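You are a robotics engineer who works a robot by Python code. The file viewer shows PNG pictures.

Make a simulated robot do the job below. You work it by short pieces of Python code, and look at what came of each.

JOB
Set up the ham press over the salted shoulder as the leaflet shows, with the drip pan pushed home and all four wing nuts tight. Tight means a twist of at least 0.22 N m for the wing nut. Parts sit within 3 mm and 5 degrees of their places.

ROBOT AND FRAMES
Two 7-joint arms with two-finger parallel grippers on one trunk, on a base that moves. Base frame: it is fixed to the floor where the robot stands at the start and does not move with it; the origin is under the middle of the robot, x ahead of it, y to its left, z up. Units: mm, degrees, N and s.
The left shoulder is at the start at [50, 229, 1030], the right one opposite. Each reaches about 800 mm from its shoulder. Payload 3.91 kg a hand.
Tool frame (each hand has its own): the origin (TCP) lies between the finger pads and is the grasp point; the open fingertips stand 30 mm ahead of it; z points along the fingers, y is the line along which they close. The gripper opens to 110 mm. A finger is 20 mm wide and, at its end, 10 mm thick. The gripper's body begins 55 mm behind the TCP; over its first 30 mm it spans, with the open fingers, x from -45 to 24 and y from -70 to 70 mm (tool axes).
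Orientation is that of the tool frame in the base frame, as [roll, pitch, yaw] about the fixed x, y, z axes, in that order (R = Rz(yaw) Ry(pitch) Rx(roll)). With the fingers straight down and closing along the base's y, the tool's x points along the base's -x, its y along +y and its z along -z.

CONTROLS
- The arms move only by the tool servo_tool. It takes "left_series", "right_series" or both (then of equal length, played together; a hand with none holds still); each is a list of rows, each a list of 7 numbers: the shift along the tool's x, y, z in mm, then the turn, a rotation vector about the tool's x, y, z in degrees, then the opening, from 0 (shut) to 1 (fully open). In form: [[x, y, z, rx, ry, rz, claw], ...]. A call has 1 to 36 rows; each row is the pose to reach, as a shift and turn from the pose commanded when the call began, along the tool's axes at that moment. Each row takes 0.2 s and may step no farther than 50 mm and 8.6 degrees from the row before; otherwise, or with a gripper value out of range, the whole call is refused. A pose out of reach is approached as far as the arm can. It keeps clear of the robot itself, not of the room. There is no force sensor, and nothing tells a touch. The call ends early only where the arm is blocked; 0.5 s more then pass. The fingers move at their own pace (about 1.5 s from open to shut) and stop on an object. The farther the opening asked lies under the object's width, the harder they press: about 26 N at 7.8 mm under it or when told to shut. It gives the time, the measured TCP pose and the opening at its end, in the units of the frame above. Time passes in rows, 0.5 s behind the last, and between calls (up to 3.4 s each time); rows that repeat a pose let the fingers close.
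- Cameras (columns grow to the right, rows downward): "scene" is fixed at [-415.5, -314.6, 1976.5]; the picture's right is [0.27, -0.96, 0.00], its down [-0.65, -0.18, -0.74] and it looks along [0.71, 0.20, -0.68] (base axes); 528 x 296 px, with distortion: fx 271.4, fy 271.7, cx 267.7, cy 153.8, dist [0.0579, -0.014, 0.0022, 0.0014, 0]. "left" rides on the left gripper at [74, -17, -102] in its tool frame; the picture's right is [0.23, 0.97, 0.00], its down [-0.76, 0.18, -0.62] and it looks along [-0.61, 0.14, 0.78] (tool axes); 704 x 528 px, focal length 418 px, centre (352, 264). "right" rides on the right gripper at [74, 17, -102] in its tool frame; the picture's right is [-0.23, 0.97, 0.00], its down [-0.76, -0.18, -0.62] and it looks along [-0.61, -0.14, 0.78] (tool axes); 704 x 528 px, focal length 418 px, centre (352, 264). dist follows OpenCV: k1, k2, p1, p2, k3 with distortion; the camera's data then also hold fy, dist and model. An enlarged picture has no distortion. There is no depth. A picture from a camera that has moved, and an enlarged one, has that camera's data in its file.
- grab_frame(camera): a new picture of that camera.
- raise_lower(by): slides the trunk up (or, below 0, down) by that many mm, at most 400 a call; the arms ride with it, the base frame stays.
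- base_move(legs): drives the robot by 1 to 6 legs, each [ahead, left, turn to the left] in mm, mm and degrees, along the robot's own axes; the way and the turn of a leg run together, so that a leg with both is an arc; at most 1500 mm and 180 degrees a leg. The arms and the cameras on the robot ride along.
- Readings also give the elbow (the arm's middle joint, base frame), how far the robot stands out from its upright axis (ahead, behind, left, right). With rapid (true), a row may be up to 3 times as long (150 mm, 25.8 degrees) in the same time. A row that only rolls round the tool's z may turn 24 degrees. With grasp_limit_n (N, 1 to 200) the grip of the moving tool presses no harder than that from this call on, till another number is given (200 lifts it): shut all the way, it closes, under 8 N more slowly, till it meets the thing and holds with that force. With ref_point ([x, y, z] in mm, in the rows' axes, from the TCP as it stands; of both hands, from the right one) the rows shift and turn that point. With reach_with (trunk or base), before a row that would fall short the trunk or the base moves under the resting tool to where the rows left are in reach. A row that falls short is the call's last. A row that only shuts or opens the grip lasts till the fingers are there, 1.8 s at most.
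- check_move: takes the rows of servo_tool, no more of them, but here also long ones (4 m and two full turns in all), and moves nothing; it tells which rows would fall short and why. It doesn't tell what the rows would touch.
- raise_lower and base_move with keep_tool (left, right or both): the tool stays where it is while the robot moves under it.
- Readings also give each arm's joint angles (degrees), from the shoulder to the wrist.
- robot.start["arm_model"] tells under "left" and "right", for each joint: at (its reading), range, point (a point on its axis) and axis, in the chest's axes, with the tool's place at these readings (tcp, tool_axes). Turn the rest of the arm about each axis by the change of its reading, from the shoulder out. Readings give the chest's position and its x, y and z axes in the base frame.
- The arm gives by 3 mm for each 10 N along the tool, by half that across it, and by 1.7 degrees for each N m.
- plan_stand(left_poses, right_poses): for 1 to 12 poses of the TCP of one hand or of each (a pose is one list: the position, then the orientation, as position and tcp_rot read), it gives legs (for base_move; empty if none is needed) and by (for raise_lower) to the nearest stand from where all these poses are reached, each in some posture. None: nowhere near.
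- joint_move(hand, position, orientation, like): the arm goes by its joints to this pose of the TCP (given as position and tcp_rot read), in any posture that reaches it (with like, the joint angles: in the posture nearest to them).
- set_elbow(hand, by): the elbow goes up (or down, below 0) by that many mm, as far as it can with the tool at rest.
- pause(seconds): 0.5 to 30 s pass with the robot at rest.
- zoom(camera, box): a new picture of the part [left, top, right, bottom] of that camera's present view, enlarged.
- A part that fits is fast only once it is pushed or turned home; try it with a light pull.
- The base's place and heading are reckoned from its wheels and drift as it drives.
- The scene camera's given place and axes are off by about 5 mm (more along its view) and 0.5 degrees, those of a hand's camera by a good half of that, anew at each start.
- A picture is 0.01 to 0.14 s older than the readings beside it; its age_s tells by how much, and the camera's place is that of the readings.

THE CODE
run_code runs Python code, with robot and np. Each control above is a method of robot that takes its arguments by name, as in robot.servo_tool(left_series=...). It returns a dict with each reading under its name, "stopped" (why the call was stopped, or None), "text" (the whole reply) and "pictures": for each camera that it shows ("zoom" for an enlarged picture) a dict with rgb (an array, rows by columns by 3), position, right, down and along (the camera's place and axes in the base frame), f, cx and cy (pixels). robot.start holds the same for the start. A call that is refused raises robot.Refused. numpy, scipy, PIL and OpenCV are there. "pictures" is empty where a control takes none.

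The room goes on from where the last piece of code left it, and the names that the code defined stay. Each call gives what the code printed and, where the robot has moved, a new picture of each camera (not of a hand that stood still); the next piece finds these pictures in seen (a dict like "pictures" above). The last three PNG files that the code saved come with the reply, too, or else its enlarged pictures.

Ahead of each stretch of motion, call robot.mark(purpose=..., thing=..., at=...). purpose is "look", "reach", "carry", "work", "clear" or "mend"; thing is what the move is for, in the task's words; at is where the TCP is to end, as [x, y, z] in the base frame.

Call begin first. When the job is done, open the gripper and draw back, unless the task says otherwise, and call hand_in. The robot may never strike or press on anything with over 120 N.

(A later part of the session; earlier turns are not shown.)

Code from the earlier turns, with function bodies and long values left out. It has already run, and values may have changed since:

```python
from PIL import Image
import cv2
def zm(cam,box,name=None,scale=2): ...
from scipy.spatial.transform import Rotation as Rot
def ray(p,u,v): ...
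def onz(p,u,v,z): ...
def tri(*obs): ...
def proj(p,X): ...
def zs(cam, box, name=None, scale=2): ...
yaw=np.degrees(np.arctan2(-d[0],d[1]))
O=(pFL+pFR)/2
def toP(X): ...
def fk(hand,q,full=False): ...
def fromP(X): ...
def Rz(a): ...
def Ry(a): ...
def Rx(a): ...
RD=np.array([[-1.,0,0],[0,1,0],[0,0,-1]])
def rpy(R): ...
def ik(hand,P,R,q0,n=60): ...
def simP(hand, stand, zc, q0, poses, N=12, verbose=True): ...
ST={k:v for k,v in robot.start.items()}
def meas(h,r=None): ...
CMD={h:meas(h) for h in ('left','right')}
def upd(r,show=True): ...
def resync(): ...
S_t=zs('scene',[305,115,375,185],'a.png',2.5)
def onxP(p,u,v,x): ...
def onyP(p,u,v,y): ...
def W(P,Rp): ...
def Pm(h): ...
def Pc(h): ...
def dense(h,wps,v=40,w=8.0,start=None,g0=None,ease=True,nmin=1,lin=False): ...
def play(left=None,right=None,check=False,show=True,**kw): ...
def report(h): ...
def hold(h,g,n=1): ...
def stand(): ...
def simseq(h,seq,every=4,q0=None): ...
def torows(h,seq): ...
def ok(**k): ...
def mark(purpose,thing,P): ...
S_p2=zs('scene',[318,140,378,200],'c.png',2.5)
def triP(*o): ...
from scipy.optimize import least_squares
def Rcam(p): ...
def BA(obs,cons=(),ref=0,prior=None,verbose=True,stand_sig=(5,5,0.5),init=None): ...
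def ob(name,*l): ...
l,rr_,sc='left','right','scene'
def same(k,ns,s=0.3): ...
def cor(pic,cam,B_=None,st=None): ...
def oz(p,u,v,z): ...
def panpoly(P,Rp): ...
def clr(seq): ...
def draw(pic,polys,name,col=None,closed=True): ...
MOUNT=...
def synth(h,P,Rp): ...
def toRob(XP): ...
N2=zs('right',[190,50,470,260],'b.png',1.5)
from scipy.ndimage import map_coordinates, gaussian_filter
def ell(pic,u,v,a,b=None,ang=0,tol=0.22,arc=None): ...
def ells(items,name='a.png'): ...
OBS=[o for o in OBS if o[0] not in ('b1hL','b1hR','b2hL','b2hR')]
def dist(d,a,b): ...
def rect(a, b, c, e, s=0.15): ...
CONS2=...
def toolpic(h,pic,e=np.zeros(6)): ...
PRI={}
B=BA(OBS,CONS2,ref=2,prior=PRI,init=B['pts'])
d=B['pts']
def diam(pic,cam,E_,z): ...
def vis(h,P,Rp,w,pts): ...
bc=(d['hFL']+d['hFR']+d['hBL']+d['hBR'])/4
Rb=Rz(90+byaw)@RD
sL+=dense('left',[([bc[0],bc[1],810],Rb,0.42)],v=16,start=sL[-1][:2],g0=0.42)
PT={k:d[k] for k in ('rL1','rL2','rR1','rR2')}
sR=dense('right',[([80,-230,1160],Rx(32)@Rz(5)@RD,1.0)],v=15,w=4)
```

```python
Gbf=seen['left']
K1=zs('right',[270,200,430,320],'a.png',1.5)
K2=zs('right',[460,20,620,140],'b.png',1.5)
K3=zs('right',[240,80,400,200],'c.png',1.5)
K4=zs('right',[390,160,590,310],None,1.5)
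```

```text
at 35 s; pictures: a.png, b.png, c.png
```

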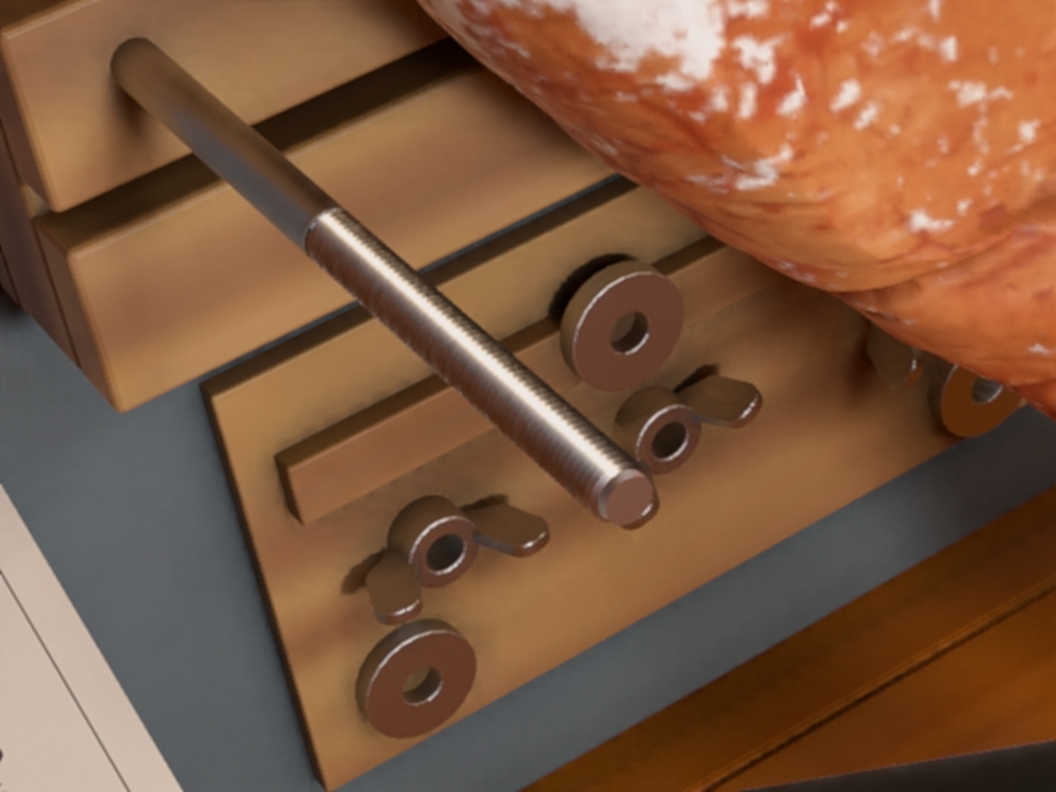

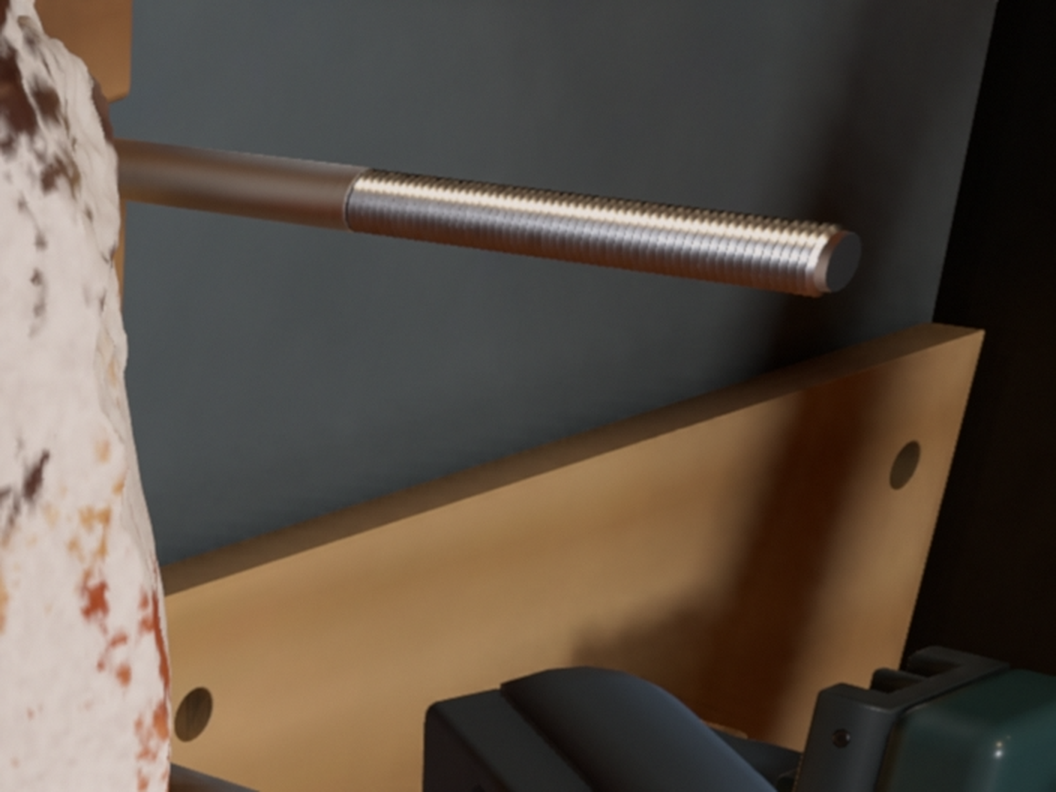

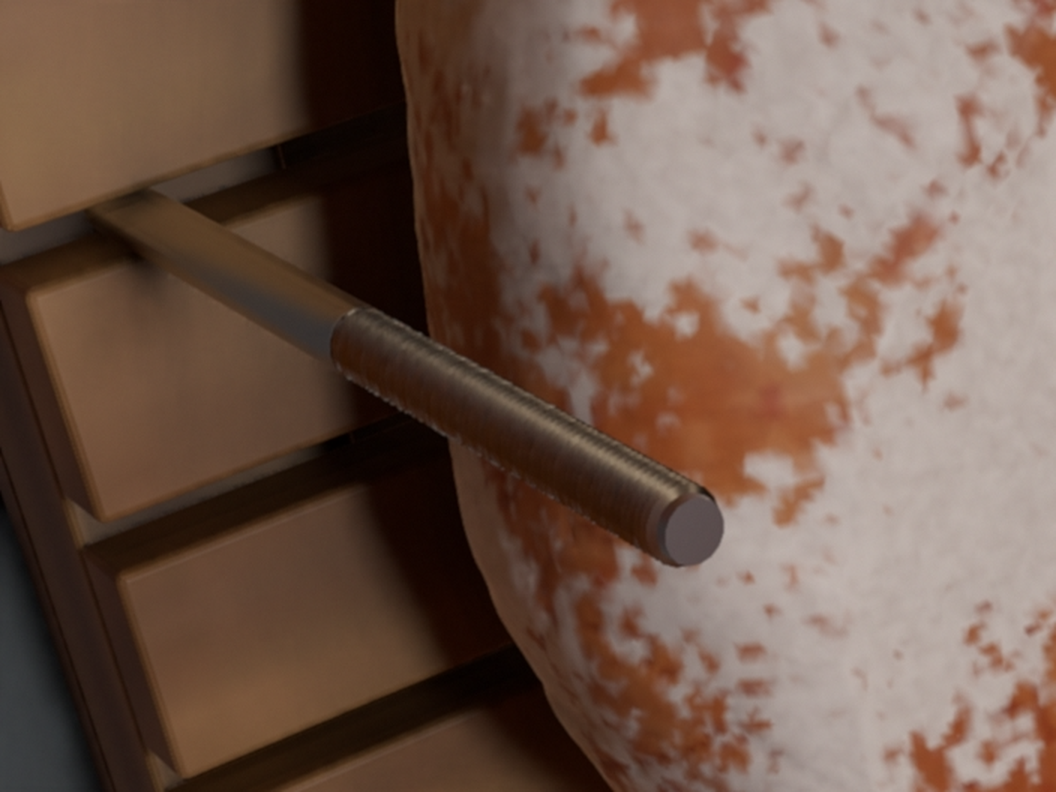

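```python
E=ells([(K1,629,497,25,21,-50),(K2,844,260,31,16,-75),(K3,693,529,36,28,-70),(K2,905,465,26,13,-72),(K2,194,714,29,17,-68),(K1,418,683,61,54,-40),(K1,627,331,61,53,-50)],'a.png')
ob('rR2',(K1,rr_,2,E[0][0],E[0][1],1));ob('rL1',(K2,rr_,2,E[1][0],E[1][1],1));ob('rR1',(K3,rr_,2,E[2][0],E[2][1],1))
ob('BRt',(K1,rr_,2,121,412,3));ob('s3bR',(K3,rr_,2,8,231,3));ob('s4bR',(K3,rr_,2,104,522,3));ob('trayBR',(K1,rr_,2,329,789,3));ob('wR',(K1,rr_,2,422,685,2))
B=BA(OBS,CONS2,ref=2,prior=PRI,init=B['pts'],verbose=False);d=B['pts']
for k in ('rL1','rL2','rR1','rR2','wR','trayBR','hFL','hFR'): print(k,d[k])
print({k:v.round(2).tolist() for k,v in B['C'].items()})
c=cor(K2,'right');print('holes now',oz(c,E[3][0],E[3][1],777.1),oz(c,E[4][0],E[4][1],777.1))
Image.fromarray(K4['rgb']).save('b.png')
# shank: intersect scene rays of its centre line with the right camera's centre line
ct=cor(S_t,'scene',st=0);cR=cor(seen['right'],'right')
line=np.array([[437,232],[448,248],[462,268],[478,290],[488,302]],float)
dl=np.concatenate([np.linspace(line[i],line[i+1],30) for i in range(4)])
for uv in [(650,15),(648,100),(635,200),(605,300),(600,360)]:
    best=min(((tri((ct,*uv),(cR,*q))) for q in dl),key=lambda t:t[1][0]);print(uv,toP(best[0]),best[1])
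```

```text
[626.  498.2  49.8  60. ] 90
[843.6 262.   28.5  63.1] 72
[694.8 531.2  55.3  72.7] 65
[904.9 465.3  22.6  53.1] 84
[193.3 714.8  33.   57.4] 82
[420.8 684.3  88.3 127.7] 74
[629.6 331.8  92.1 134.1] 71
rL1 [141.9 143.7 984.4]
rL2 [257.6 144.5 984.5]
rR1 [ 143.9 -139.9  984.5]
rR2 [ 259.5 -139.2  984.4]
wR [481.5 -96.1 775.1]
trayBR [ 508.5 -123.5  765. ]
hFL [310.1 522.2 777.6]
hFR [291.3 239.3 777.6]
{'left': [-0.66, -0.18, -1.15, -0.28, -0.08, 0.29], 'right': [-2.34, 2.52, 5.37, 0.0, 0.09, 0.04], 'scene': [-2.4, 1.69, -0.22, -0.33, 0.01, -0.08]}
holes now [311.6 521.8 777.1] [293.1 239.1 777.1]
(650, 15) [550.2 123.7 930.5] [38.7, 38.7]
(648, 100) [485.6  83.7 947.6] [16.8, 16.8]
(635, 200) [414.3  45.  954.5] [0.0, 0.0]
(605, 300) [366.7  31.6 918.9] [0.1, 0.1]
(600, 360) [324.4  11.1 914.5] [0.2, 0.2]
at 35 s; pictures: a.png, b.png
```

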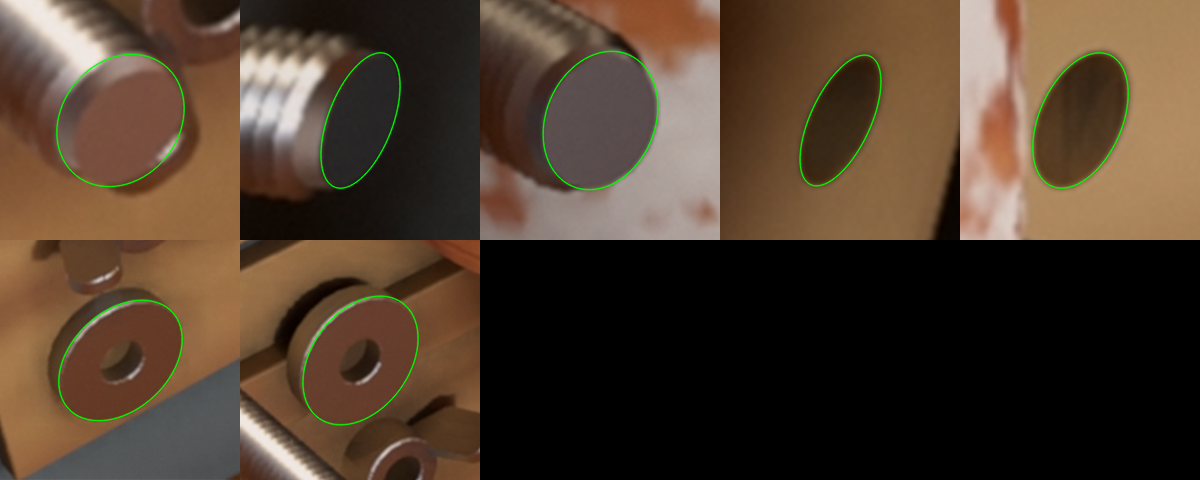

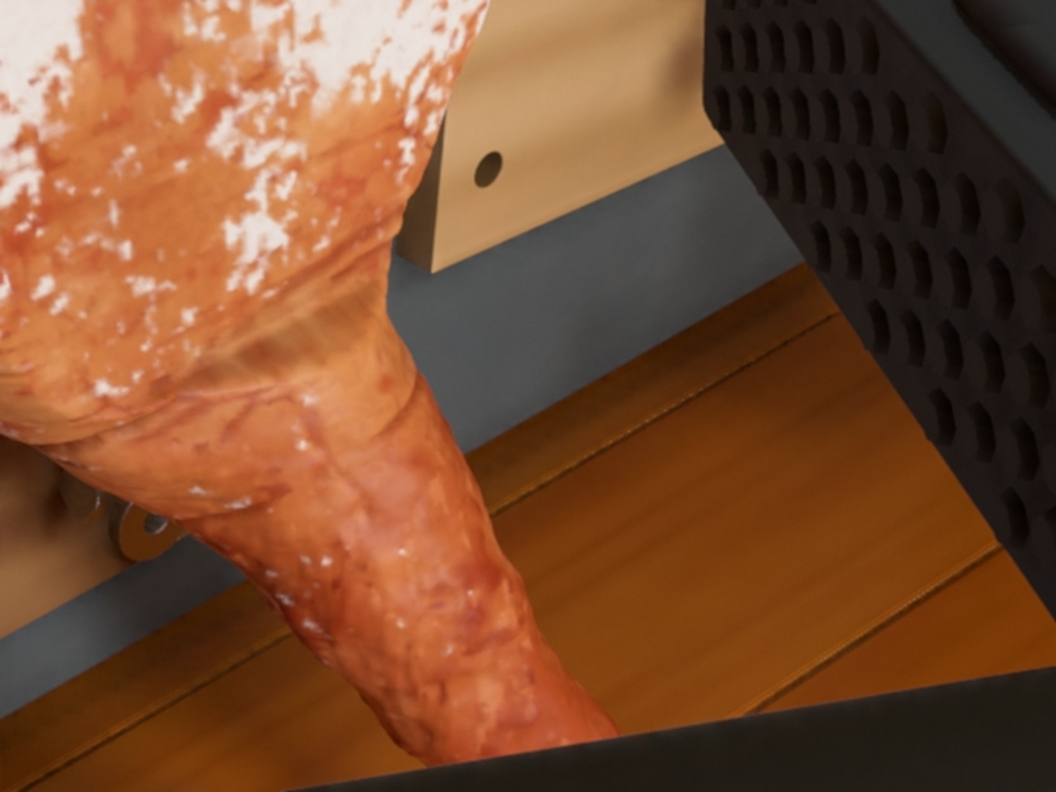

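```python
OBS=[o for o in OBS if not(o[0]=='rR2' and o[1] is K1)];ob('rR2',(K1,rr_,2,629,500,1.2))
B=BA(OBS,CONS2,ref=2,prior=PRI,init=B['pts'],verbose=False);d=B['pts']
ROD={k:d['r'+k].copy() for k in ('L1','L2','R1','R2')}
rc=sum(ROD.values())/4;ax=ROD['L1']+ROD['L2']-ROD['R1']-ROD['R2'];ryaw=np.degrees(np.arctan2(-ax[0],ax[1]));print(rc,ryaw)
gB=Pm('left');Rt=Rz(ryaw+89.95)@RD
sq=dense('left',[([356,376,830],Rb,0)],v=12,ease=False)
sq+=dense('left',[([310,372,915],Rz(87)@RD,0),([225,355,1035],Rz(88.5)@RD,0),([203,250,1058],Rz(89.5)@RD,0),([rc[0],40,1054],Rt,0),([rc[0],rc[1],1041],Rt,0)],v=32,start=sq[-1][:2])
print([tuple(toP(s[0]).round().tolist()) for s in sq])
simseq('left',sq,4)
if ok(left=sq):
    mark('carry','board',[rc[0],rc[1],1041])
    r=play(left=sq)
    Gb2=zs('left',[230,110,490,340],None,1.2)
    K5=zs('right',[300,130,420,220],'a.png',1.3);K6=zs('right',[310,240,430,330],'b.png',1.3);K7=zs('right',[530,20,650,110],'c.png',1.3)
```

```text
[200.7   2.3 984.3] 0.4176369668358088
[(357.0, 376.0, 820.0), (356.0, 376.0, 830.0), (349.0, 376.0, 844.0), (337.0, 375.0, 868.0), (322.0, 373.0, 895.0), (306.0, 372.0, 922.0), (289.0, 370.0, 948.0), (271.0, 367.0, 974.0), (253.0, 365.0, 999.0), (234.0, 360.0, 1024.0), (218.0, 343.0, 1043.0), (210.0, 314.0, 1051.0), (206.0, 283.0, 1056.0), (203.0, 252.0, 1058.0), (202.0, 221.0, 1058.0), (202.0, 189.0, 1058.0), (201.0, 158.0, 1057.0), (201.0, 127.0, 1057.0), (201.0, 95.0, 1056.0), (201.0, 64.0, 1055.0), (201.0, 33.0, 1053.0), (201.0, 12.0, 1045.0), (201.0, 2.0, 1041.0)]
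3 [337. 375. 868.] [ 102.   44. -108.   61.  -77.   86.  -78.] err 0.0 0.0 elbow [  43.  437. 1077.]
7 [271. 367. 974.] [ 116.   53. -106.   79.  -76.   98.  -68.] err 0.0 0.0 elbow [  -7.  473. 1118.]
11 [ 210.  314. 1051.] [ 126.   53. -102.   90.  -68.  107.  -53.] err 0.0 0.0 elbow [ -26.  474. 1148.]
15 [ 202.  189. 1058.] [ 126.   39. -100.   93.  -62.  101.  -36.] err 0.0 0.0 elbow [  17.  416. 1179.]
19 [ 201.   64. 1055.] [124.  20. -98.  85. -58.  97. -25.] err 0.0 0.0 elbow [  57.  324. 1199.]
22 [ 201.    2. 1041.] [123.  10. -98.  79. -58.  94. -22.] err 0.0 0.0 elbow [  71.  271. 1197.]
23 rows: every row is in reach
left P [ 201.6    1.3 1040.1] rpyP [ 0.  -0.3 90.2] grip 23.8 q [123.   9. -99.  78. -58.  95. -23.] elbP [  70.  268. 1198.] cmd-meas [-0.9  1.1  0.9] [-0.3 -0.   0.2] chest z 1031.2
at 41 s; pictures: scene, left, a.png, b.png, c.png
```

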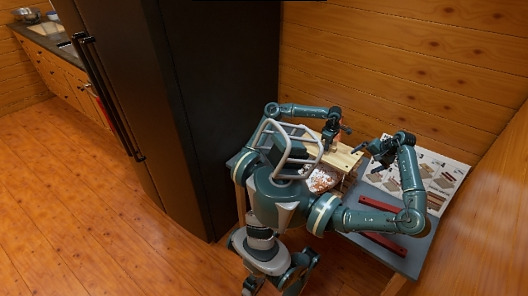

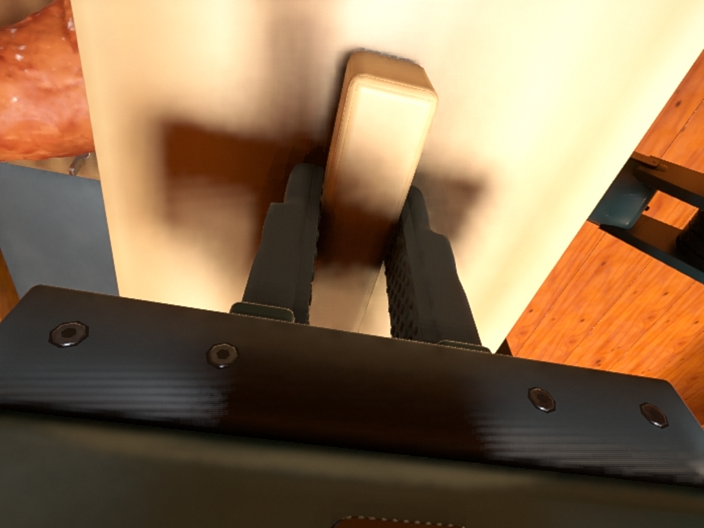

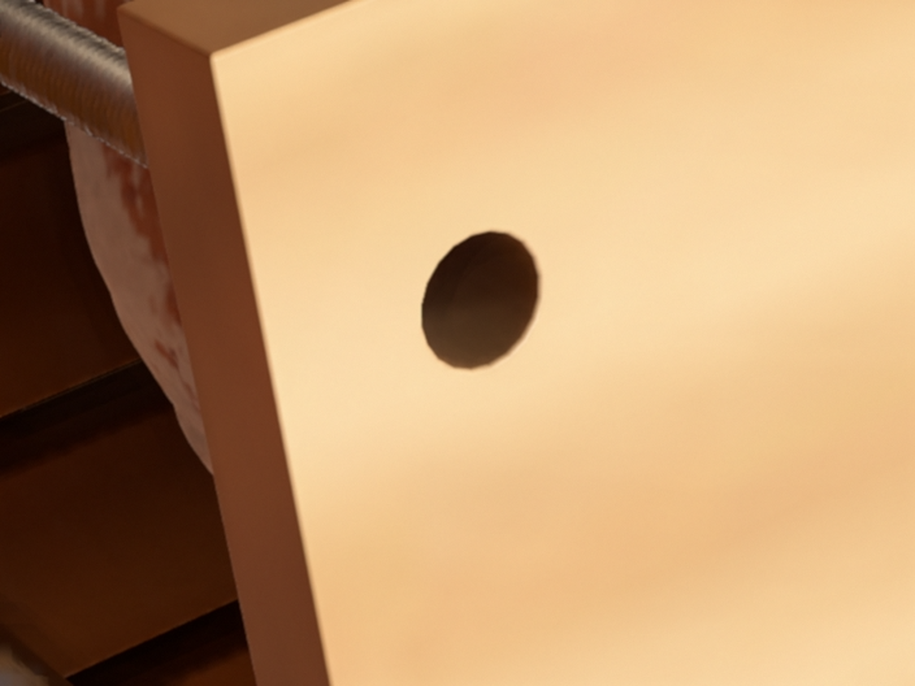

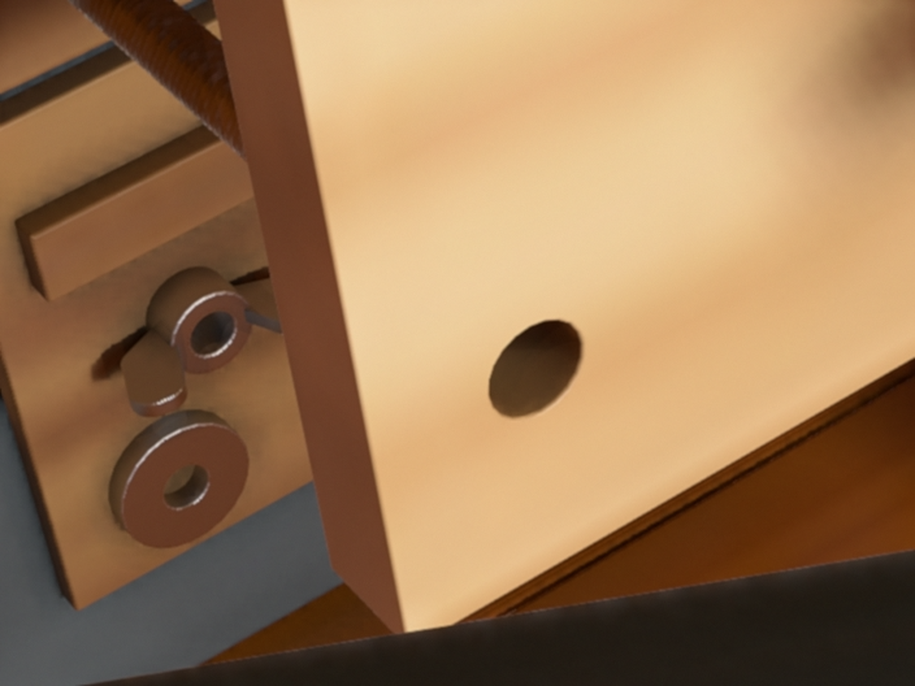

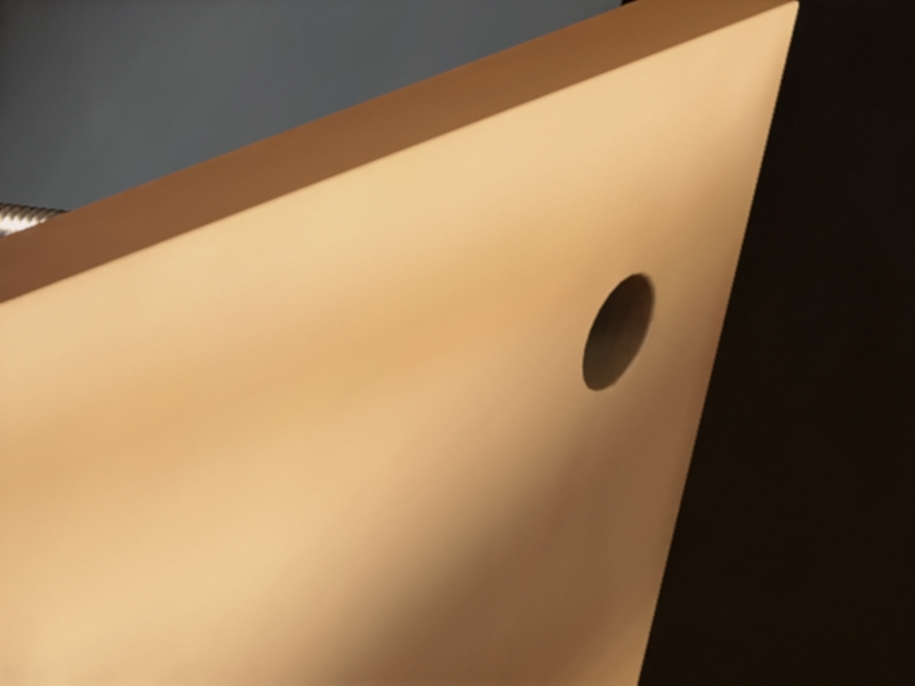

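```python
K8=zs('right',[270,200,430,320],None,1.5)
E=ells([(K5,481,300,72,53,-62),(K6,535,369,56,36,-50),(K7,618,332,61,28,-68),(K8,418,683,61,54,-40),(K1,418,683,61,54,-40)],'a.png')
print(K8['position']-K1['position'],K8['along']-K1['along'])
def shift(a,b,box):
    x0,y0,x1,y1=box;A=cv2.cvtColor(a['rgb'],cv2.COLOR_RGB2GRAY).astype(np.float32);Bb=cv2.cvtColor(b['rgb'],cv2.COLOR_RGB2GRAY).astype(np.float32)
    Mx=np.eye(2,3,dtype=np.float32);cc,Mx=cv2.findTransformECC(A[y0:y1,x0:x1],Bb[y0:y1,x0:x1],Mx,cv2.MOTION_TRANSLATION);return Mx[:,2],cc
print(shift(K1,K8,(0,200,260,500)),shift(K1,K8,(280,480,500,790)))
def asview(pic,ref):
    q=dict(pic)
    for k in ('position','right','down','along'): q[k]=ref[k]
    return q
def fitholes(items,names,cam='right'):
    def rs(x):
        Rm=Rot.from_euler('xyz',x[3:],degrees=True).as_matrix();r=[]
        for (c,u,v),n in zip(items,names):
            r+=list(proj(c,fromP(rc+x[:3]+Rm@(ROD[n]-rc)))-[u,v])
        return np.r_[r,(x[2]-zprior[0])/zprior[1],x[3]/.3,x[4]/.3]
    s=least_squares(rs,np.zeros(6));return s.x.round(2).tolist(),s.fun.round(1).tolist()
zprior=(1040.5-33.5-rc[2],1.0)
for tag,f in (('own',lambda k:cor(k,'right')),('old pose',lambda k:cor(asview(k,K1),'right'))):
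    print(tag,fitholes([(f(K5),E[0][0],E[0][1]),(f(K6),E[1][0],E[1][1]),(f(K7),E[2][0],E[2][1])],['R1','R2','L1']))
```

```text
[480.3 300.6 109.7 143.3] 86
[535.1 368.9  72.8 113.5] 85
[618.2 332.2  53.3 126. ] 77
[418.4 678.8 104.5 132.8] 72
[420.8 684.3  88.3 127.7] 74
[ 0.4 -0.4 -0.6] [-0.  0. -0.]
Traceback (most recent call last):
  File "code48", line 7, in <module>
    print(shift(K1,K8,(0,200,260,500)),shift(K1,K8,(280,480,500,790)))
          ~~~~~^^^^^^^^^^^^^^^^^^^^^^^
  File "code48", line 6, in shift
    Mx=np.eye(2,3,dtype=np.float32);cc,Mx=cv2.findTransformECC(A[y0:y1,x0:x1],Bb[y0:y1,x0:x1],Mx,cv2.MOTION_TRANSLATION);return Mx[:,2],cc
                                          ~~~~~~~~~~~~~~~~~~~~^^^^^^^^^^^^^^^^^^^^^^^^^^^^^^^^^^^^^^^^^^^^^^^^^^^^^^^^^^
cv2.error: OpenCV(4.12.0) /io/opencv/modules/video/src/ecc.cpp:589: error: (-7:Iterations do not converge) The algorithm stopped before its convergence. The correlation is going to be minimized. Images may be uncorrelated or non-overlapped in function 'findTransformECC'
at 41 s; pictures: a.png
```

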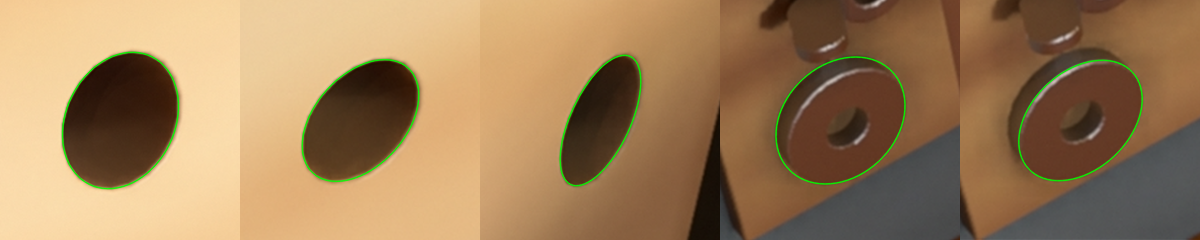

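```python
def shift(a,b,box,m=12):
    x0,y0,x1,y1=box;A=cv2.cvtColor(a['rgb'],cv2.COLOR_RGB2GRAY).astype(np.float32);Bb=cv2.cvtColor(b['rgb'],cv2.COLOR_RGB2GRAY).astype(np.float32)
    c=cv2.matchTemplate(Bb[y0-m:y1+m,x0-m:x1+m],A[y0:y1,x0:x1],cv2.TM_CCOEFF_NORMED);j,i=np.unravel_index(c.argmax(),c.shape)
    sub=lambda p,q,r_:0.5*(p-r_)/(p-2*q+r_)
    if 0<i<2*m and 0<j<2*m: return np.array([i-m+sub(*c[j,i-1:i+2]),j-m+sub(*c[j-1:j+2,i])]),float(c.max())
    return np.array([i-m,j-m]),float(c.max())
print(shift(K1,K8,(15,170,220,430)),shift(K1,K8,(290,560,480,770)))
def asview(pic,ref):
    q=dict(pic)
    for k in ('position','right','down','along'): q[k]=ref[k]
    return q
def fitholes(items,names,zprior,c0=None):
    c0=rc if c0 is None else c0
    def rs(x):
        Rm=Rot.from_euler('xyz',x[3:],degrees=True).as_matrix();r=[]
        for (c,u,v),n in zip(items,names):
            r+=list(proj(c,fromP(c0+x[:3]+Rm@(ROD[n]-c0)))-[u,v])
        return np.r_[r,(x[2]-zprior[0])/zprior[1],x[3]/.3,x[4]/.3]
    s=least_squares(rs,np.zeros(6));return s.x.round(2).tolist(),s.fun.round(1).tolist()
zprior=(1040.5-33.5-rc[2],1.0)
for tag,f in (('own',lambda k:cor(k,'right')),('old pose',lambda k:cor(asview(k,K1),'right'))):
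    print(tag,fitholes([(f(K5),E[0][0],E[0][1]),(f(K6),E[1][0],E[1][1]),(f(K7),E[2][0],E[2][1])],['R1','R2','L1'],zprior))
print([ (proj(cor(k,'right'),fromP(ROD[n]))) for k,n in ((K1,'R2'),(K2,'L1'),(K3,'R1'))])
```

```text
(array([ 3.8, -0.2]), 0.39206430315971375) (array([ 3., -0.]), 0.9870603084564209)
own ([-0.09, 1.11, 22.56, 0.0, 0.02, -0.12], [-0.0, -0.0, 0.0, 0.0, 0.0, 0.0, -0.1, 0.0, 0.1])
old pose ([0.38, 0.54, 23.51, -0.02, -0.08, -0.24], [0.0, 0.1, -0.0, -0.2, -0.0, 0.0, 0.8, -0.1, -0.3])
[array([629.1, 499.4]), array([843.9, 262. ]), array([694.7, 531.3])]
at 41 s; pictures: none, as the robot has not moved
```

```python
def projN(p,XP):
    X=(XP@Rz(yaw).T+O)-p['position'];z=X@p['along'];return p['cx']+p['f']*(X@p['right'])/z,p['cy']+p['f']*(X@p['down'])/z
def sweep(pa,pb,x,y,zs_,r=14):
    g=np.arange(-r,r+.1,1.0);GX,GY=np.meshgrid(g,g);best=[]
    A=pa['rgb'][...,2].astype(float);Bb=pb['rgb'][...,2].astype(float)
    for z in zs_:
        XP=np.c_[GX.ravel()+x,GY.ravel()+y,np.full(GX.size,z)]
        u,v=projN(pa,XP);a=map_coordinates(A,[v-.5,u-.5],order=1);u,v=projN(pb,XP);b=map_coordinates(Bb,[v-.5,u-.5],order=1)
        best.append(np.corrcoef(a,b)[0,1] if a.std()>1 and b.std()>1 else -1)
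    i=int(np.argmax(best));return zs_[i],best[i]
cp2=cor(S_p2,'scene',st=0)
for x in (110,140,170,200,230,260,290):
    print(x,['%d(%.1f)'%sweep(cp2,cR,x,y,np.arange(860,965,1.0)) for y in (-70,-40,-10,20,50,80)])
```

```text
110 ['911(0.9)', '925(0.8)', '926(1.0)', '925(0.9)', '877(0.4)', '904(0.6)']
140 ['924(0.8)', '926(1.0)', '926(1.0)', '926(0.9)', '924(0.6)', '899(0.7)']
170 ['926(1.0)', '926(1.0)', '926(1.0)', '926(0.9)', '925(0.7)', '900(0.6)']
200 ['926(0.9)', '926(1.0)', '925(1.0)', '926(1.0)', '925(0.9)', '950(0.5)']
230 ['926(1.0)', '926(0.9)', '926(0.9)', '926(1.0)', '925(0.9)', '915(0.8)']
260 ['925(0.8)', '926(0.9)', '925(1.0)', '926(0.9)', '925(0.8)', '908(0.7)']
290 ['913(0.6)', '925(0.8)', '925(0.9)', '925(0.8)', '912(0.4)', '860(0.4)']
at 41 s; pictures: none, as the robot has not moved
```

```python
P0,R0c=Pc('left');Rt=Rz(0.2)@R0c;xy=P0[:2]+[-0.3,-0.1]
mark('carry','board',[xy[0],xy[1],976])
sq=dense('left',[([xy[0],xy[1],1037.5],Rt,0),([xy[0],xy[1],1026],Rt,0)],v=4,ease=False)
r=play(left=sq)
dz=Pc('left')[0][2]-Pm('left')[0][2]
if dz>-2.0:
    sq=dense('left',[([xy[0],xy[1],975.5],Rt,0)],v=11)
    r=play(left=sq)
_=zs('right',[220,40,620,340],'a.png',1.3)
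```

```text
left P [ 201.4    1.9 1026.6] rpyP [ 0.  -0.2 90.6] grip 23.8 q [ 123.   10. -100.   79.  -58.   93.  -22.] elbP [  73.  273. 1194.] cmd-meas [-1.   0.4 -0.6] [-0.2 -0.  -0. ] chest z 1030.9
left P [200.5   1.2 976.5] rpyP [-0.1 -0.2 90.7] grip 23.8 q [ 119.   11. -102.   85.  -61.   87.  -19.] elbP [  79.  278. 1176.] cmd-meas [-0.1  1.  -1. ] [-0.2  0.1 -0.1] chest z 1031.0
at 43 s; pictures: scene, left, a.png
```

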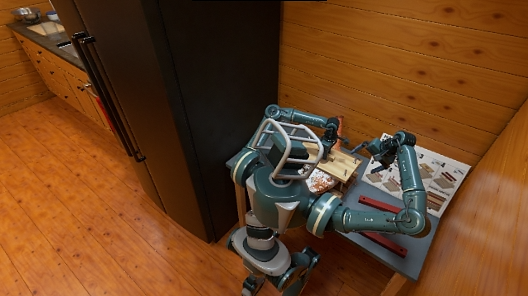

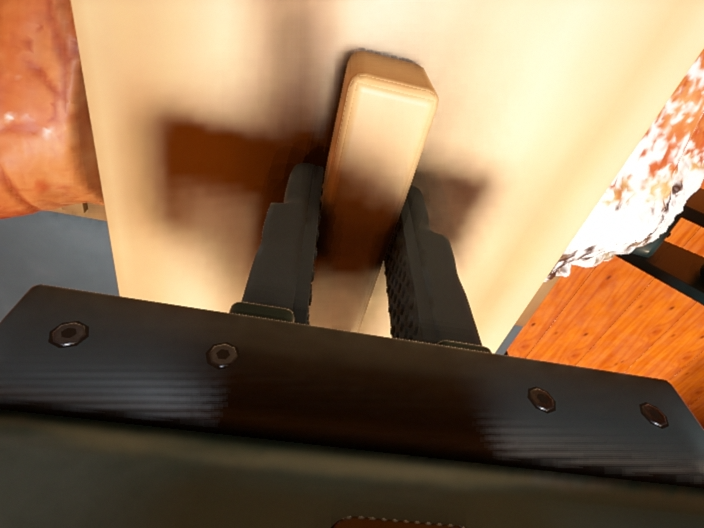

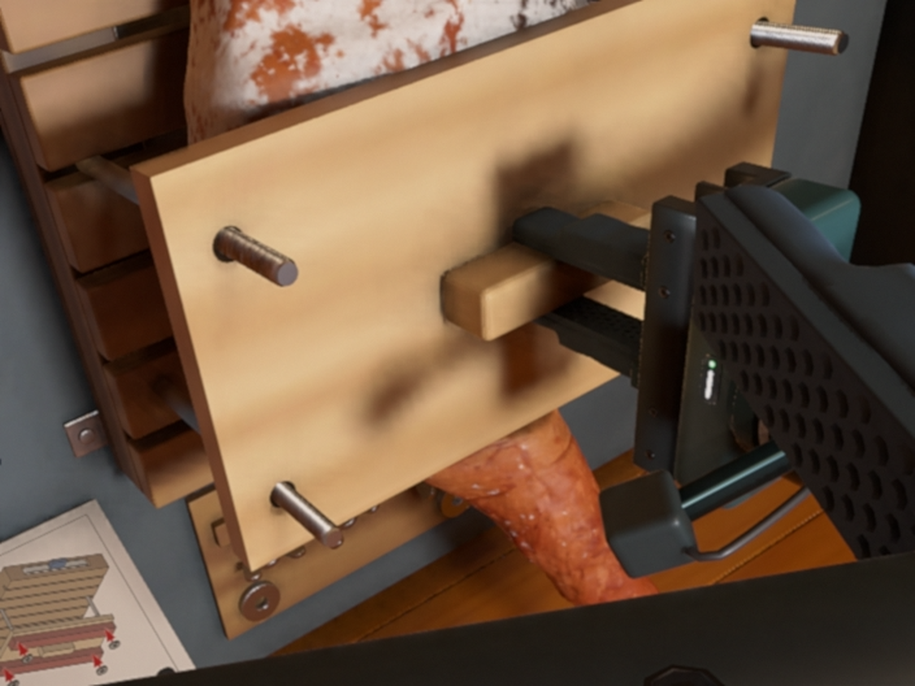

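```python
def handboxes(w):
    return [([-10,w/2,-55],[10,w/2+16,30]),([-10,-w/2-16,-55],[10,-w/2,30]),([-45,-62,-100],[24,62,-55]),([-48,-48,-235],[48,48,-100]),([40,-36,-130],[96,36,-85])]
def blocked(cam,X,P,Rp,w):
    s=(np.linspace(cam,X,500)-P)@Rp
    return any(((s>=lo)&(s<=hi)).all(1).any() for lo,hi in handboxes(w))
PT={k:ROD[k]+[0,0,30] for k in ROD};PT.update(wL=[480,144,775],w2=[485,70,775],trot=[470,85,1010],shank=[400,40,940])
for P,Rp in [([80,230,1160],Rx(-32)@Rz(-5)@RD),([40,200,1150],Rx(-30)@Ry(-8)@RD),([30,190,1140],Rx(-30)@Ry(-12)@RD),([30,170,1140],Rx(-28)@Ry(-14)@Rz(-8)@RD),([40,190,1130],Rx(-32)@Ry(-14)@Rz(-10)@RD)]:
    P=np.array(P,float);cam=P+Rp@MOUNT['left'][0]
    print(P,cam.round(),vis('left',P,Rp,110,PT))
    print('   rear',[blocked(cam,PT[k],np.array([258.5,2.7,1024]),Rz(-90)@RD,40) for k in ('L2','R2')],'front',[blocked(cam,PT[k],np.array([143,2,1024]),Rz(-90)@RD,40) for k in ('L1','R1')])
    simseq('left',dense('left',[([190,30,1060],Rz(80)@RD,.5),(P,Rp,1)]),40)
b2=(d['b2hL']+d['b2hR'])/2;ax=d['b2hL']-d['b2hR'];b2y=np.degrees(np.arctan2(-ax[0],ax[1]))
b1=(d['b1hL']+d['b1hR'])/2;ax=d['b1hL']-d['b1hR'];b1y=np.degrees(np.arctan2(-ax[0],ax[1]));print(b2,b2y,b1,b1y)
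c=cor(N2,'right');print('bar width',np.linalg.norm(oz(c,958,125,786)-oz(c,995,232,786)),'len',np.linalg.norm(oz(c,958,125,786)-oz(c,70,560,786)))
Rg2=Rz(-90+b2y)@RD
sR=dense('right',[([190,-340,1010],Rx(12)@Rz(-45)@RD,0.8),([b2[0]-2,b2[1]+2,870],Rg2,0.58),([b2[0],b2[1],835],Rg2,0.58)],v=36)
sR+=dense('right',[([b2[0],b2[1],795.5],Rg2,0.58)],v=16,start=sR[-1][:2],g0=0.58)
simseq('right',sR,3)
```

```text
[  80.  230. 1160.] [   5.  275. 1252.] {'L1': '(345,177)', 'L2': '(328,295)', 'R1': '(95,73)', 'R2': 'hid(120,182)', 'wL': '(397,317)', 'w2': '(358,299)', 'trot': 'hid(273,395)', 'shank': '(283,309)'}
   rear [False, False] front [False, True]
15 [  80.  230. 1160.] [ 118.   62.  -65.  104.  -41.  104. -120.] err 0.0 0.0 elbow [ -52.  503. 1113.]
[  40.  200. 1150.] [ -48.  231. 1237.] {'L1': '(352,210)', 'L2': '(324,306)', 'R1': '(84,55)', 'R2': 'hid(110,165)', 'wL': '(380,298)', 'w2': '(343,277)', 'trot': 'hid(261,375)', 'shank': '(273,293)'}
   rear [False, False] front [False, True]
14 [  40.  200. 1150.] [ 123.   64.  -65.  117.  -43.   96. -105.] err 0.0 0.0 elbow [ -69.  509. 1120.]
[  30.  190. 1140.] [ -64.  217. 1222.] {'L1': '(356,217)', 'L2': '(328,305)', 'R1': '(83,47)', 'R2': '(112,157)', 'wL': '(384,285)', 'w2': '(348,264)', 'trot': 'hid(266,363)', 'shank': '(277,283)'}
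   rear [False, False] front [False, False]
14 [  30.  190. 1140.] [ 124.   66.  -65.  123.  -45.   93. -102.] err 0.0 0.0 elbow [ -77.  513. 1119.]
[  30.  170. 1140.] [ -68.  202. 1215.] {'L1': '(392,217)', 'L2': '(372,305)', 'R1': '(99,85)', 'R2': 'hid(142,186)', 'wL': '(421,271)', 'w2': '(381,254)', 'trot': 'hid(316,364)', 'shank': '(316,285)'}
   rear [False, False] front [False, False]
14 [  30.  170. 1140.] [ 125.   61.  -64.  124.  -48.   92. -105.] err 0.0 0.0 elbow [ -60.  501. 1133.]
[  40.  190. 1130.] [ -58.  229. 1201.] {'L1': '(378,206)', 'L2': '(366,298)', 'R1': '(102,73)', 'R2': 'hid(147,175)', 'wL': '(431,270)', 'w2': '(391,251)', 'trot': 'hid(317,360)', 'shank': '(320,280)'}
   rear [False, False] front [False, False]
15 [  40.  190. 1130.] [ 122.   68.  -65.  125.  -48.   89. -113.] err 0.0 0.0 elbow [ -82.  518. 1109.]
[ 239.3 -394.4  786.3] 13.36674522819465 [  27.8 -368.6  786.4] 2.8577594575093253
bar width 34.9737233185998 len 327.1170835538727
2 [ 123. -272. 1117.] [ -10.  122.   36.  100.  -32.   90. -136.] err 0.0 0.0 elbow [-144. -476. 1202.]
5 [ 170. -319. 1049.] [ -16.  126.   27.   97.  -40.   85. -125.] err 0.0 0.0 elbow [-121. -465. 1209.]
8 [ 210. -361.  968.] [ -26.  131.   19.   93.  -46.   75. -111.] err 0.0 0.0 elbow [ -82. -450. 1210.]
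11 [ 237. -392.  872.] [-39. 137.  14.  89. -49.  61. -93.] err 0.0 0.0 elbow [ -30. -428. 1196.]
14 [ 239. -394.  828.] [-46. 137.  14.  89. -50.  55. -92.] err 0.0 0.0 elbow [ -13. -428. 1178.]
17 [ 239. -394.  796.] [-50. 137.  14.  88. -51.  51. -92.] err 0.0 0.0 elbow [  -1. -427. 1163.]
at 43 s; pictures: none, as the robot has not moved
```

```python
def handpts(P,Rp,w):
    pts=[]
    for lo,hi in handboxes(w):
        g=np.stack(np.meshgrid(*[np.linspace(a,b,4) for a,b in zip(lo,hi)]),-1).reshape(-1,3);pts.append(g)
    return P+np.concatenate(pts)@Rp.T
from scipy.spatial import cKDTree
rng=np.random.default_rng(0);res=[]
RH=cKDTree(np.concatenate([handpts(np.array([x,y,z]),Rz(-90)@RD,50) for x in (143,258) for y in (2,) for z in (976,1040,1060)]))
(sx,sy,sh),zc=stand();Cc=np.array([sx,sy,zc]);q0=np.array(ST['left_joint angles'])
for i in range(1500):
    P=np.array([rng.uniform(10,160),rng.uniform(90,240),rng.uniform(1090,1190)]);a=(rng.uniform(-32,0),rng.uniform(-18,5),rng.uniform(-25,25))
    Rp=Rx(a[0])@Ry(a[1])@Rz(a[2])@RD;v=vis('left',P,Rp,110,PT)
    if any(v[k][0]!='(' for k in ('L1','L2','wL','shank','w2')): continue
    cl=RH.query(handpts(P,Rp,110))[0].min()
    if cl<55: continue
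    cam=P+Rp@MOUNT['left'][0]
    q=q0;p_,R_=Pc('left');rv=Rot.from_matrix(Rp@R_.T).as_rotvec()
    for s in np.linspace(0,1,7)[1:]: q,e,ea,el=ik('left',p_+(P-p_)*s-Cc,Rot.from_rotvec(rv*s).as_matrix()@R_,q)
    if e>1 or ea>1: continue
    n=(v['R1'][0]=='(' and not blocked(cam,PT['R1'],np.array([143,2,1024]),Rz(-90)@RD,40))+(v['R2'][0]=='(' and not blocked(cam,PT['R2'],np.array([258.5,2.7,1024]),Rz(-90)@RD,40))
    res.append((int(n),round(el[1]+sy),P.round(),np.round(a),round(cl),q.round(),v['R1'],v['R2'],v['trot']))
for n in (2,1,0):
    for x in sorted([x for x in res if x[0]==n],key=lambda x:x[1])[:4]: print(x)
```

```text
(2, 454, array([  11.,  122., 1184.]), array([-25., -17.,   8.]), 56, array([135.,  48., -66., 117., -48.,  94., -80.]), '(142,23)', '(147,130)', 'hid(278,333)')
(2, 458, array([  12.,  154., 1179.]), array([-19.,  -7.,   7.]), 68, array([132.,  48., -66., 112., -41., 104., -87.]), '(51,75)', '(67,185)', 'hid(231,386)')
(2, 501, array([  28.,  179., 1163.]), array([-30., -13., -19.]), 82, array([ 127.,   61.,  -64.,  119.,  -45.,   94., -118.]), '(152,118)', '(199,204)', 'hid(378,353)')
(2, 531, array([  17.,  188., 1091.]), array([-30., -17.,   4.]), 69, array([129.,  74., -72., 136., -49.,  83., -97.]), '(23,22)', '(66,139)', 'hid(230,356)')
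(1, 435, array([  13.,   92., 1124.]), array([-20., -17.,  -8.]), 57, array([130.,  43., -67., 126., -54.,  90., -89.]), '(114,143)', 'hid(158,234)', 'hid(348,384)')
(1, 438, array([  35.,  149., 1158.]), array([ -8., -15., -19.]), 64, array([ 131.,   44.,  -67.,  115.,  -51.,  107., -112.]), '(36,180)', 'hid(116,263)', 'hid(350,356)')
(1, 440, array([  20.,  149., 1166.]), array([-11.,  -9.,  -5.]), 65, array([132.,  44., -67., 113., -45., 108., -98.]), '(19,141)', 'hid(72,243)', 'hid(285,389)')
(1, 451, array([  14.,  147., 1184.]), array([-20.,  -8., -21.]), 84, array([ 129.,   47.,  -62.,  112.,  -43.,  104., -113.]), 'hid(157,184)', '(204,263)', 'hid(397,387)')
(0, 412, array([  27.,  133., 1136.]), array([ -0., -18., -24.]), 62, array([ 132.,   38.,  -68.,  119.,  -54.,  110., -112.]), 'hid(26,261)', 'hid(122,324)', 'hid(372,365)')
(0, 426, array([  25.,  163., 1178.]), array([ -0., -10.,  -5.]), 64, array([ 138.,   41.,  -73.,  109.,  -46.,  115., -102.]), 'out(-82,145)', 'out(-1,254)', 'hid(253,375)')
(0, 430, array([  21.,  149., 1170.]), array([-7., -7., 11.]), 56, array([134.,  42., -70., 110., -44., 110., -83.]), 'out(-83,38)', 'out(-42,175)', 'hid(184,377)')
(0, 437, array([  34.,  160., 1181.]), array([ -9., -10., -16.]), 66, array([ 131.,   43.,  -66.,  109.,  -47.,  112., -111.]), '(42,169)', 'hid(108,260)', 'hid(331,374)')
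at 43 s; pictures: none, as the robot has not moved
```

```python
PW=np.array([18,140,1180.]);RW=Rx(-22)@Ry(-12)@Rz(6)@RD
print(vis('left',PW,RW,110,PT))
P0,R0c=Pc('left')
s0=[(fromP(P0+[0,0,-1.2]),CMD['left'][1],0.0),(fromP(P0+[0,0,-1.2]),CMD['left'][1],0.38)]
sL=dense('left',[([196,4,1040],Rz(88)@RD,0.45),([120,70,1130],Rx(-8)@Ry(-5)@Rz(50)@RD,0.75),(PW,RW,1.0)],v=30,w=7,start=s0[-1][:2],g0=0.38)
sR=dense('right',[([190,-340,1010],Rx(12)@Rz(-45)@RD,0.75),([b2[0]-2,b2[1]+2,870],Rg2,0.5),([b2[0],b2[1],835],Rg2,0.5)],v=36)
sR+=dense('right',[([b2[0],b2[1],795.5],Rg2,0.5)],v=16,start=sR[-1][:2],g0=0.5)
simseq('left',sL,3)
if ok(left=s0+sL,right=[(CMD['right'][0],CMD['right'][1],1.0)]*2+sR):
    mark('clear','board',PW)
    r=play(left=s0,show=False)
    mark('reach','bar',[b2[0],b2[1],795.5])
    r=play(left=sL,right=sR);print(ST['stands out'])
```

```text
{'L1': '(393,225)', 'L2': '(348,302)', 'R1': '(99,49)', 'R2': '(114,158)', 'wL': '(365,277)', 'w2': '(329,257)', 'trot': 'hid(264,358)', 'shank': '(274,280)'}
2 [ 196.    4. 1042.] [123.  11. -98.  80. -58.  94. -25.] err 0.0 0.0 elbow [  68.  275. 1198.]
5 [ 162.   34. 1097.] [127.  19. -91.  88. -57.  97. -40.] err 0.0 0.0 elbow [  47.  320. 1213.]
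8 [ 113.   75. 1135.] [130.  30. -82.  99. -54.  99. -55.] err 0.0 0.0 elbow [  23.  374. 1211.]
11 [  68.  108. 1162.] [131.  39. -73. 107. -51. 100. -70.] err 0.0 0.0 elbow [  -3.  417. 1201.]
14 [  24.  136. 1179.] [130.  47. -64. 114. -46. 100. -83.] err 0.0 0.0 elbow [ -25.  452. 1183.]
15 [  18.  140. 1180.] [130.  48. -63. 114. -46. 100. -85.] err 0.0 0.0 elbow [ -28.  456. 1180.]
20 rows: every row is in reach
left P [  17.3  139.  1179.7] rpyP [-23.2  -8.7  10.3] grip 108.3 q [130.  48. -63. 114. -46. 100. -85.] elbP [ -27.  455. 1179.] cmd-meas [0.7 1.  0.3] [-0.2 -0.1 -0.1] chest z 1029.3
right P [ 239.7 -395.3  794.6] rpyP [ -0.1  -0.1 -76.4] grip 54.6 q [-51. 135.  17.  88. -54.  53. -90.] elbP [  -5. -431. 1154.] cmd-meas [-0.4  0.9  0.9] [ 0.1 -0.1 -0.2] chest z 1029.3
[540.0, 295.0, 515.0, 511.0]
at 48 s; pictures: scene, right, left
```

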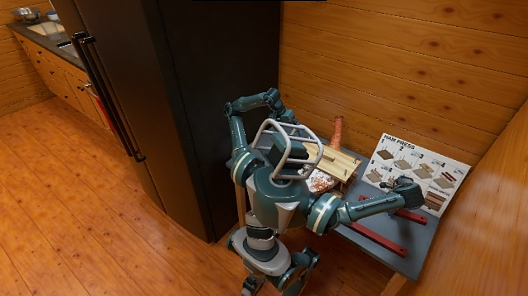

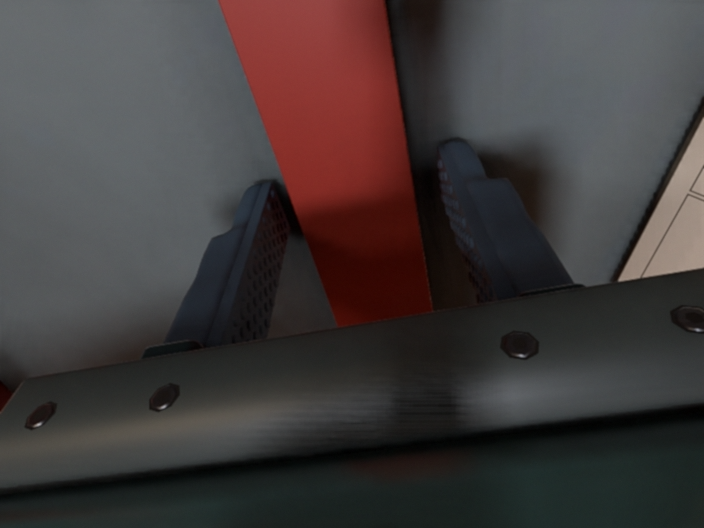

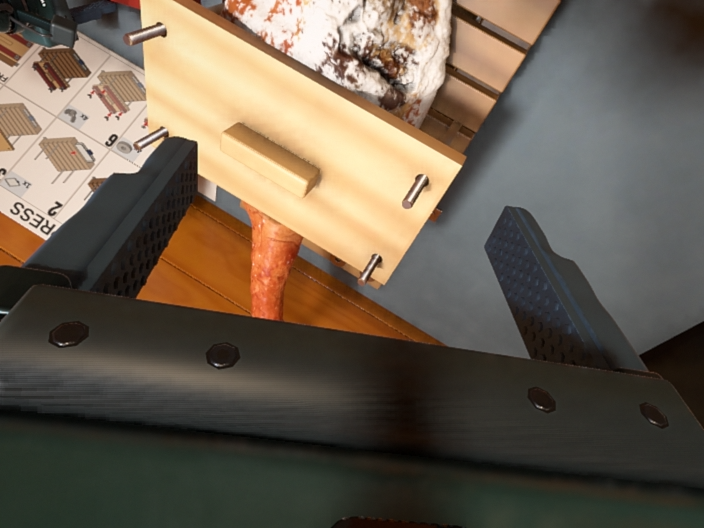

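```python
r=play(right=hold('right',0.0))
gbar=Pm('right')
J1=zs('left',[330,160,490,300],'a.png',1.4)
J2=zs('left',[80,10,260,170],'b.png',1.4)
J3=zs('left',[190,180,390,330],'c.png',1.4)
```

```text
right P [ 239.7 -395.3  794.6] rpyP [  0.   -0.1 -76.4] grip 35.5 q [-51. 135.  17.  88. -54.  53. -90.] elbP [  -5. -431. 1154.] cmd-meas [-0.4  0.9  0.9] [ 0.1  0.  -0.2] chest z 1029.3
at 49 s; pictures: scene, right, a.png, b.png, c.png
```

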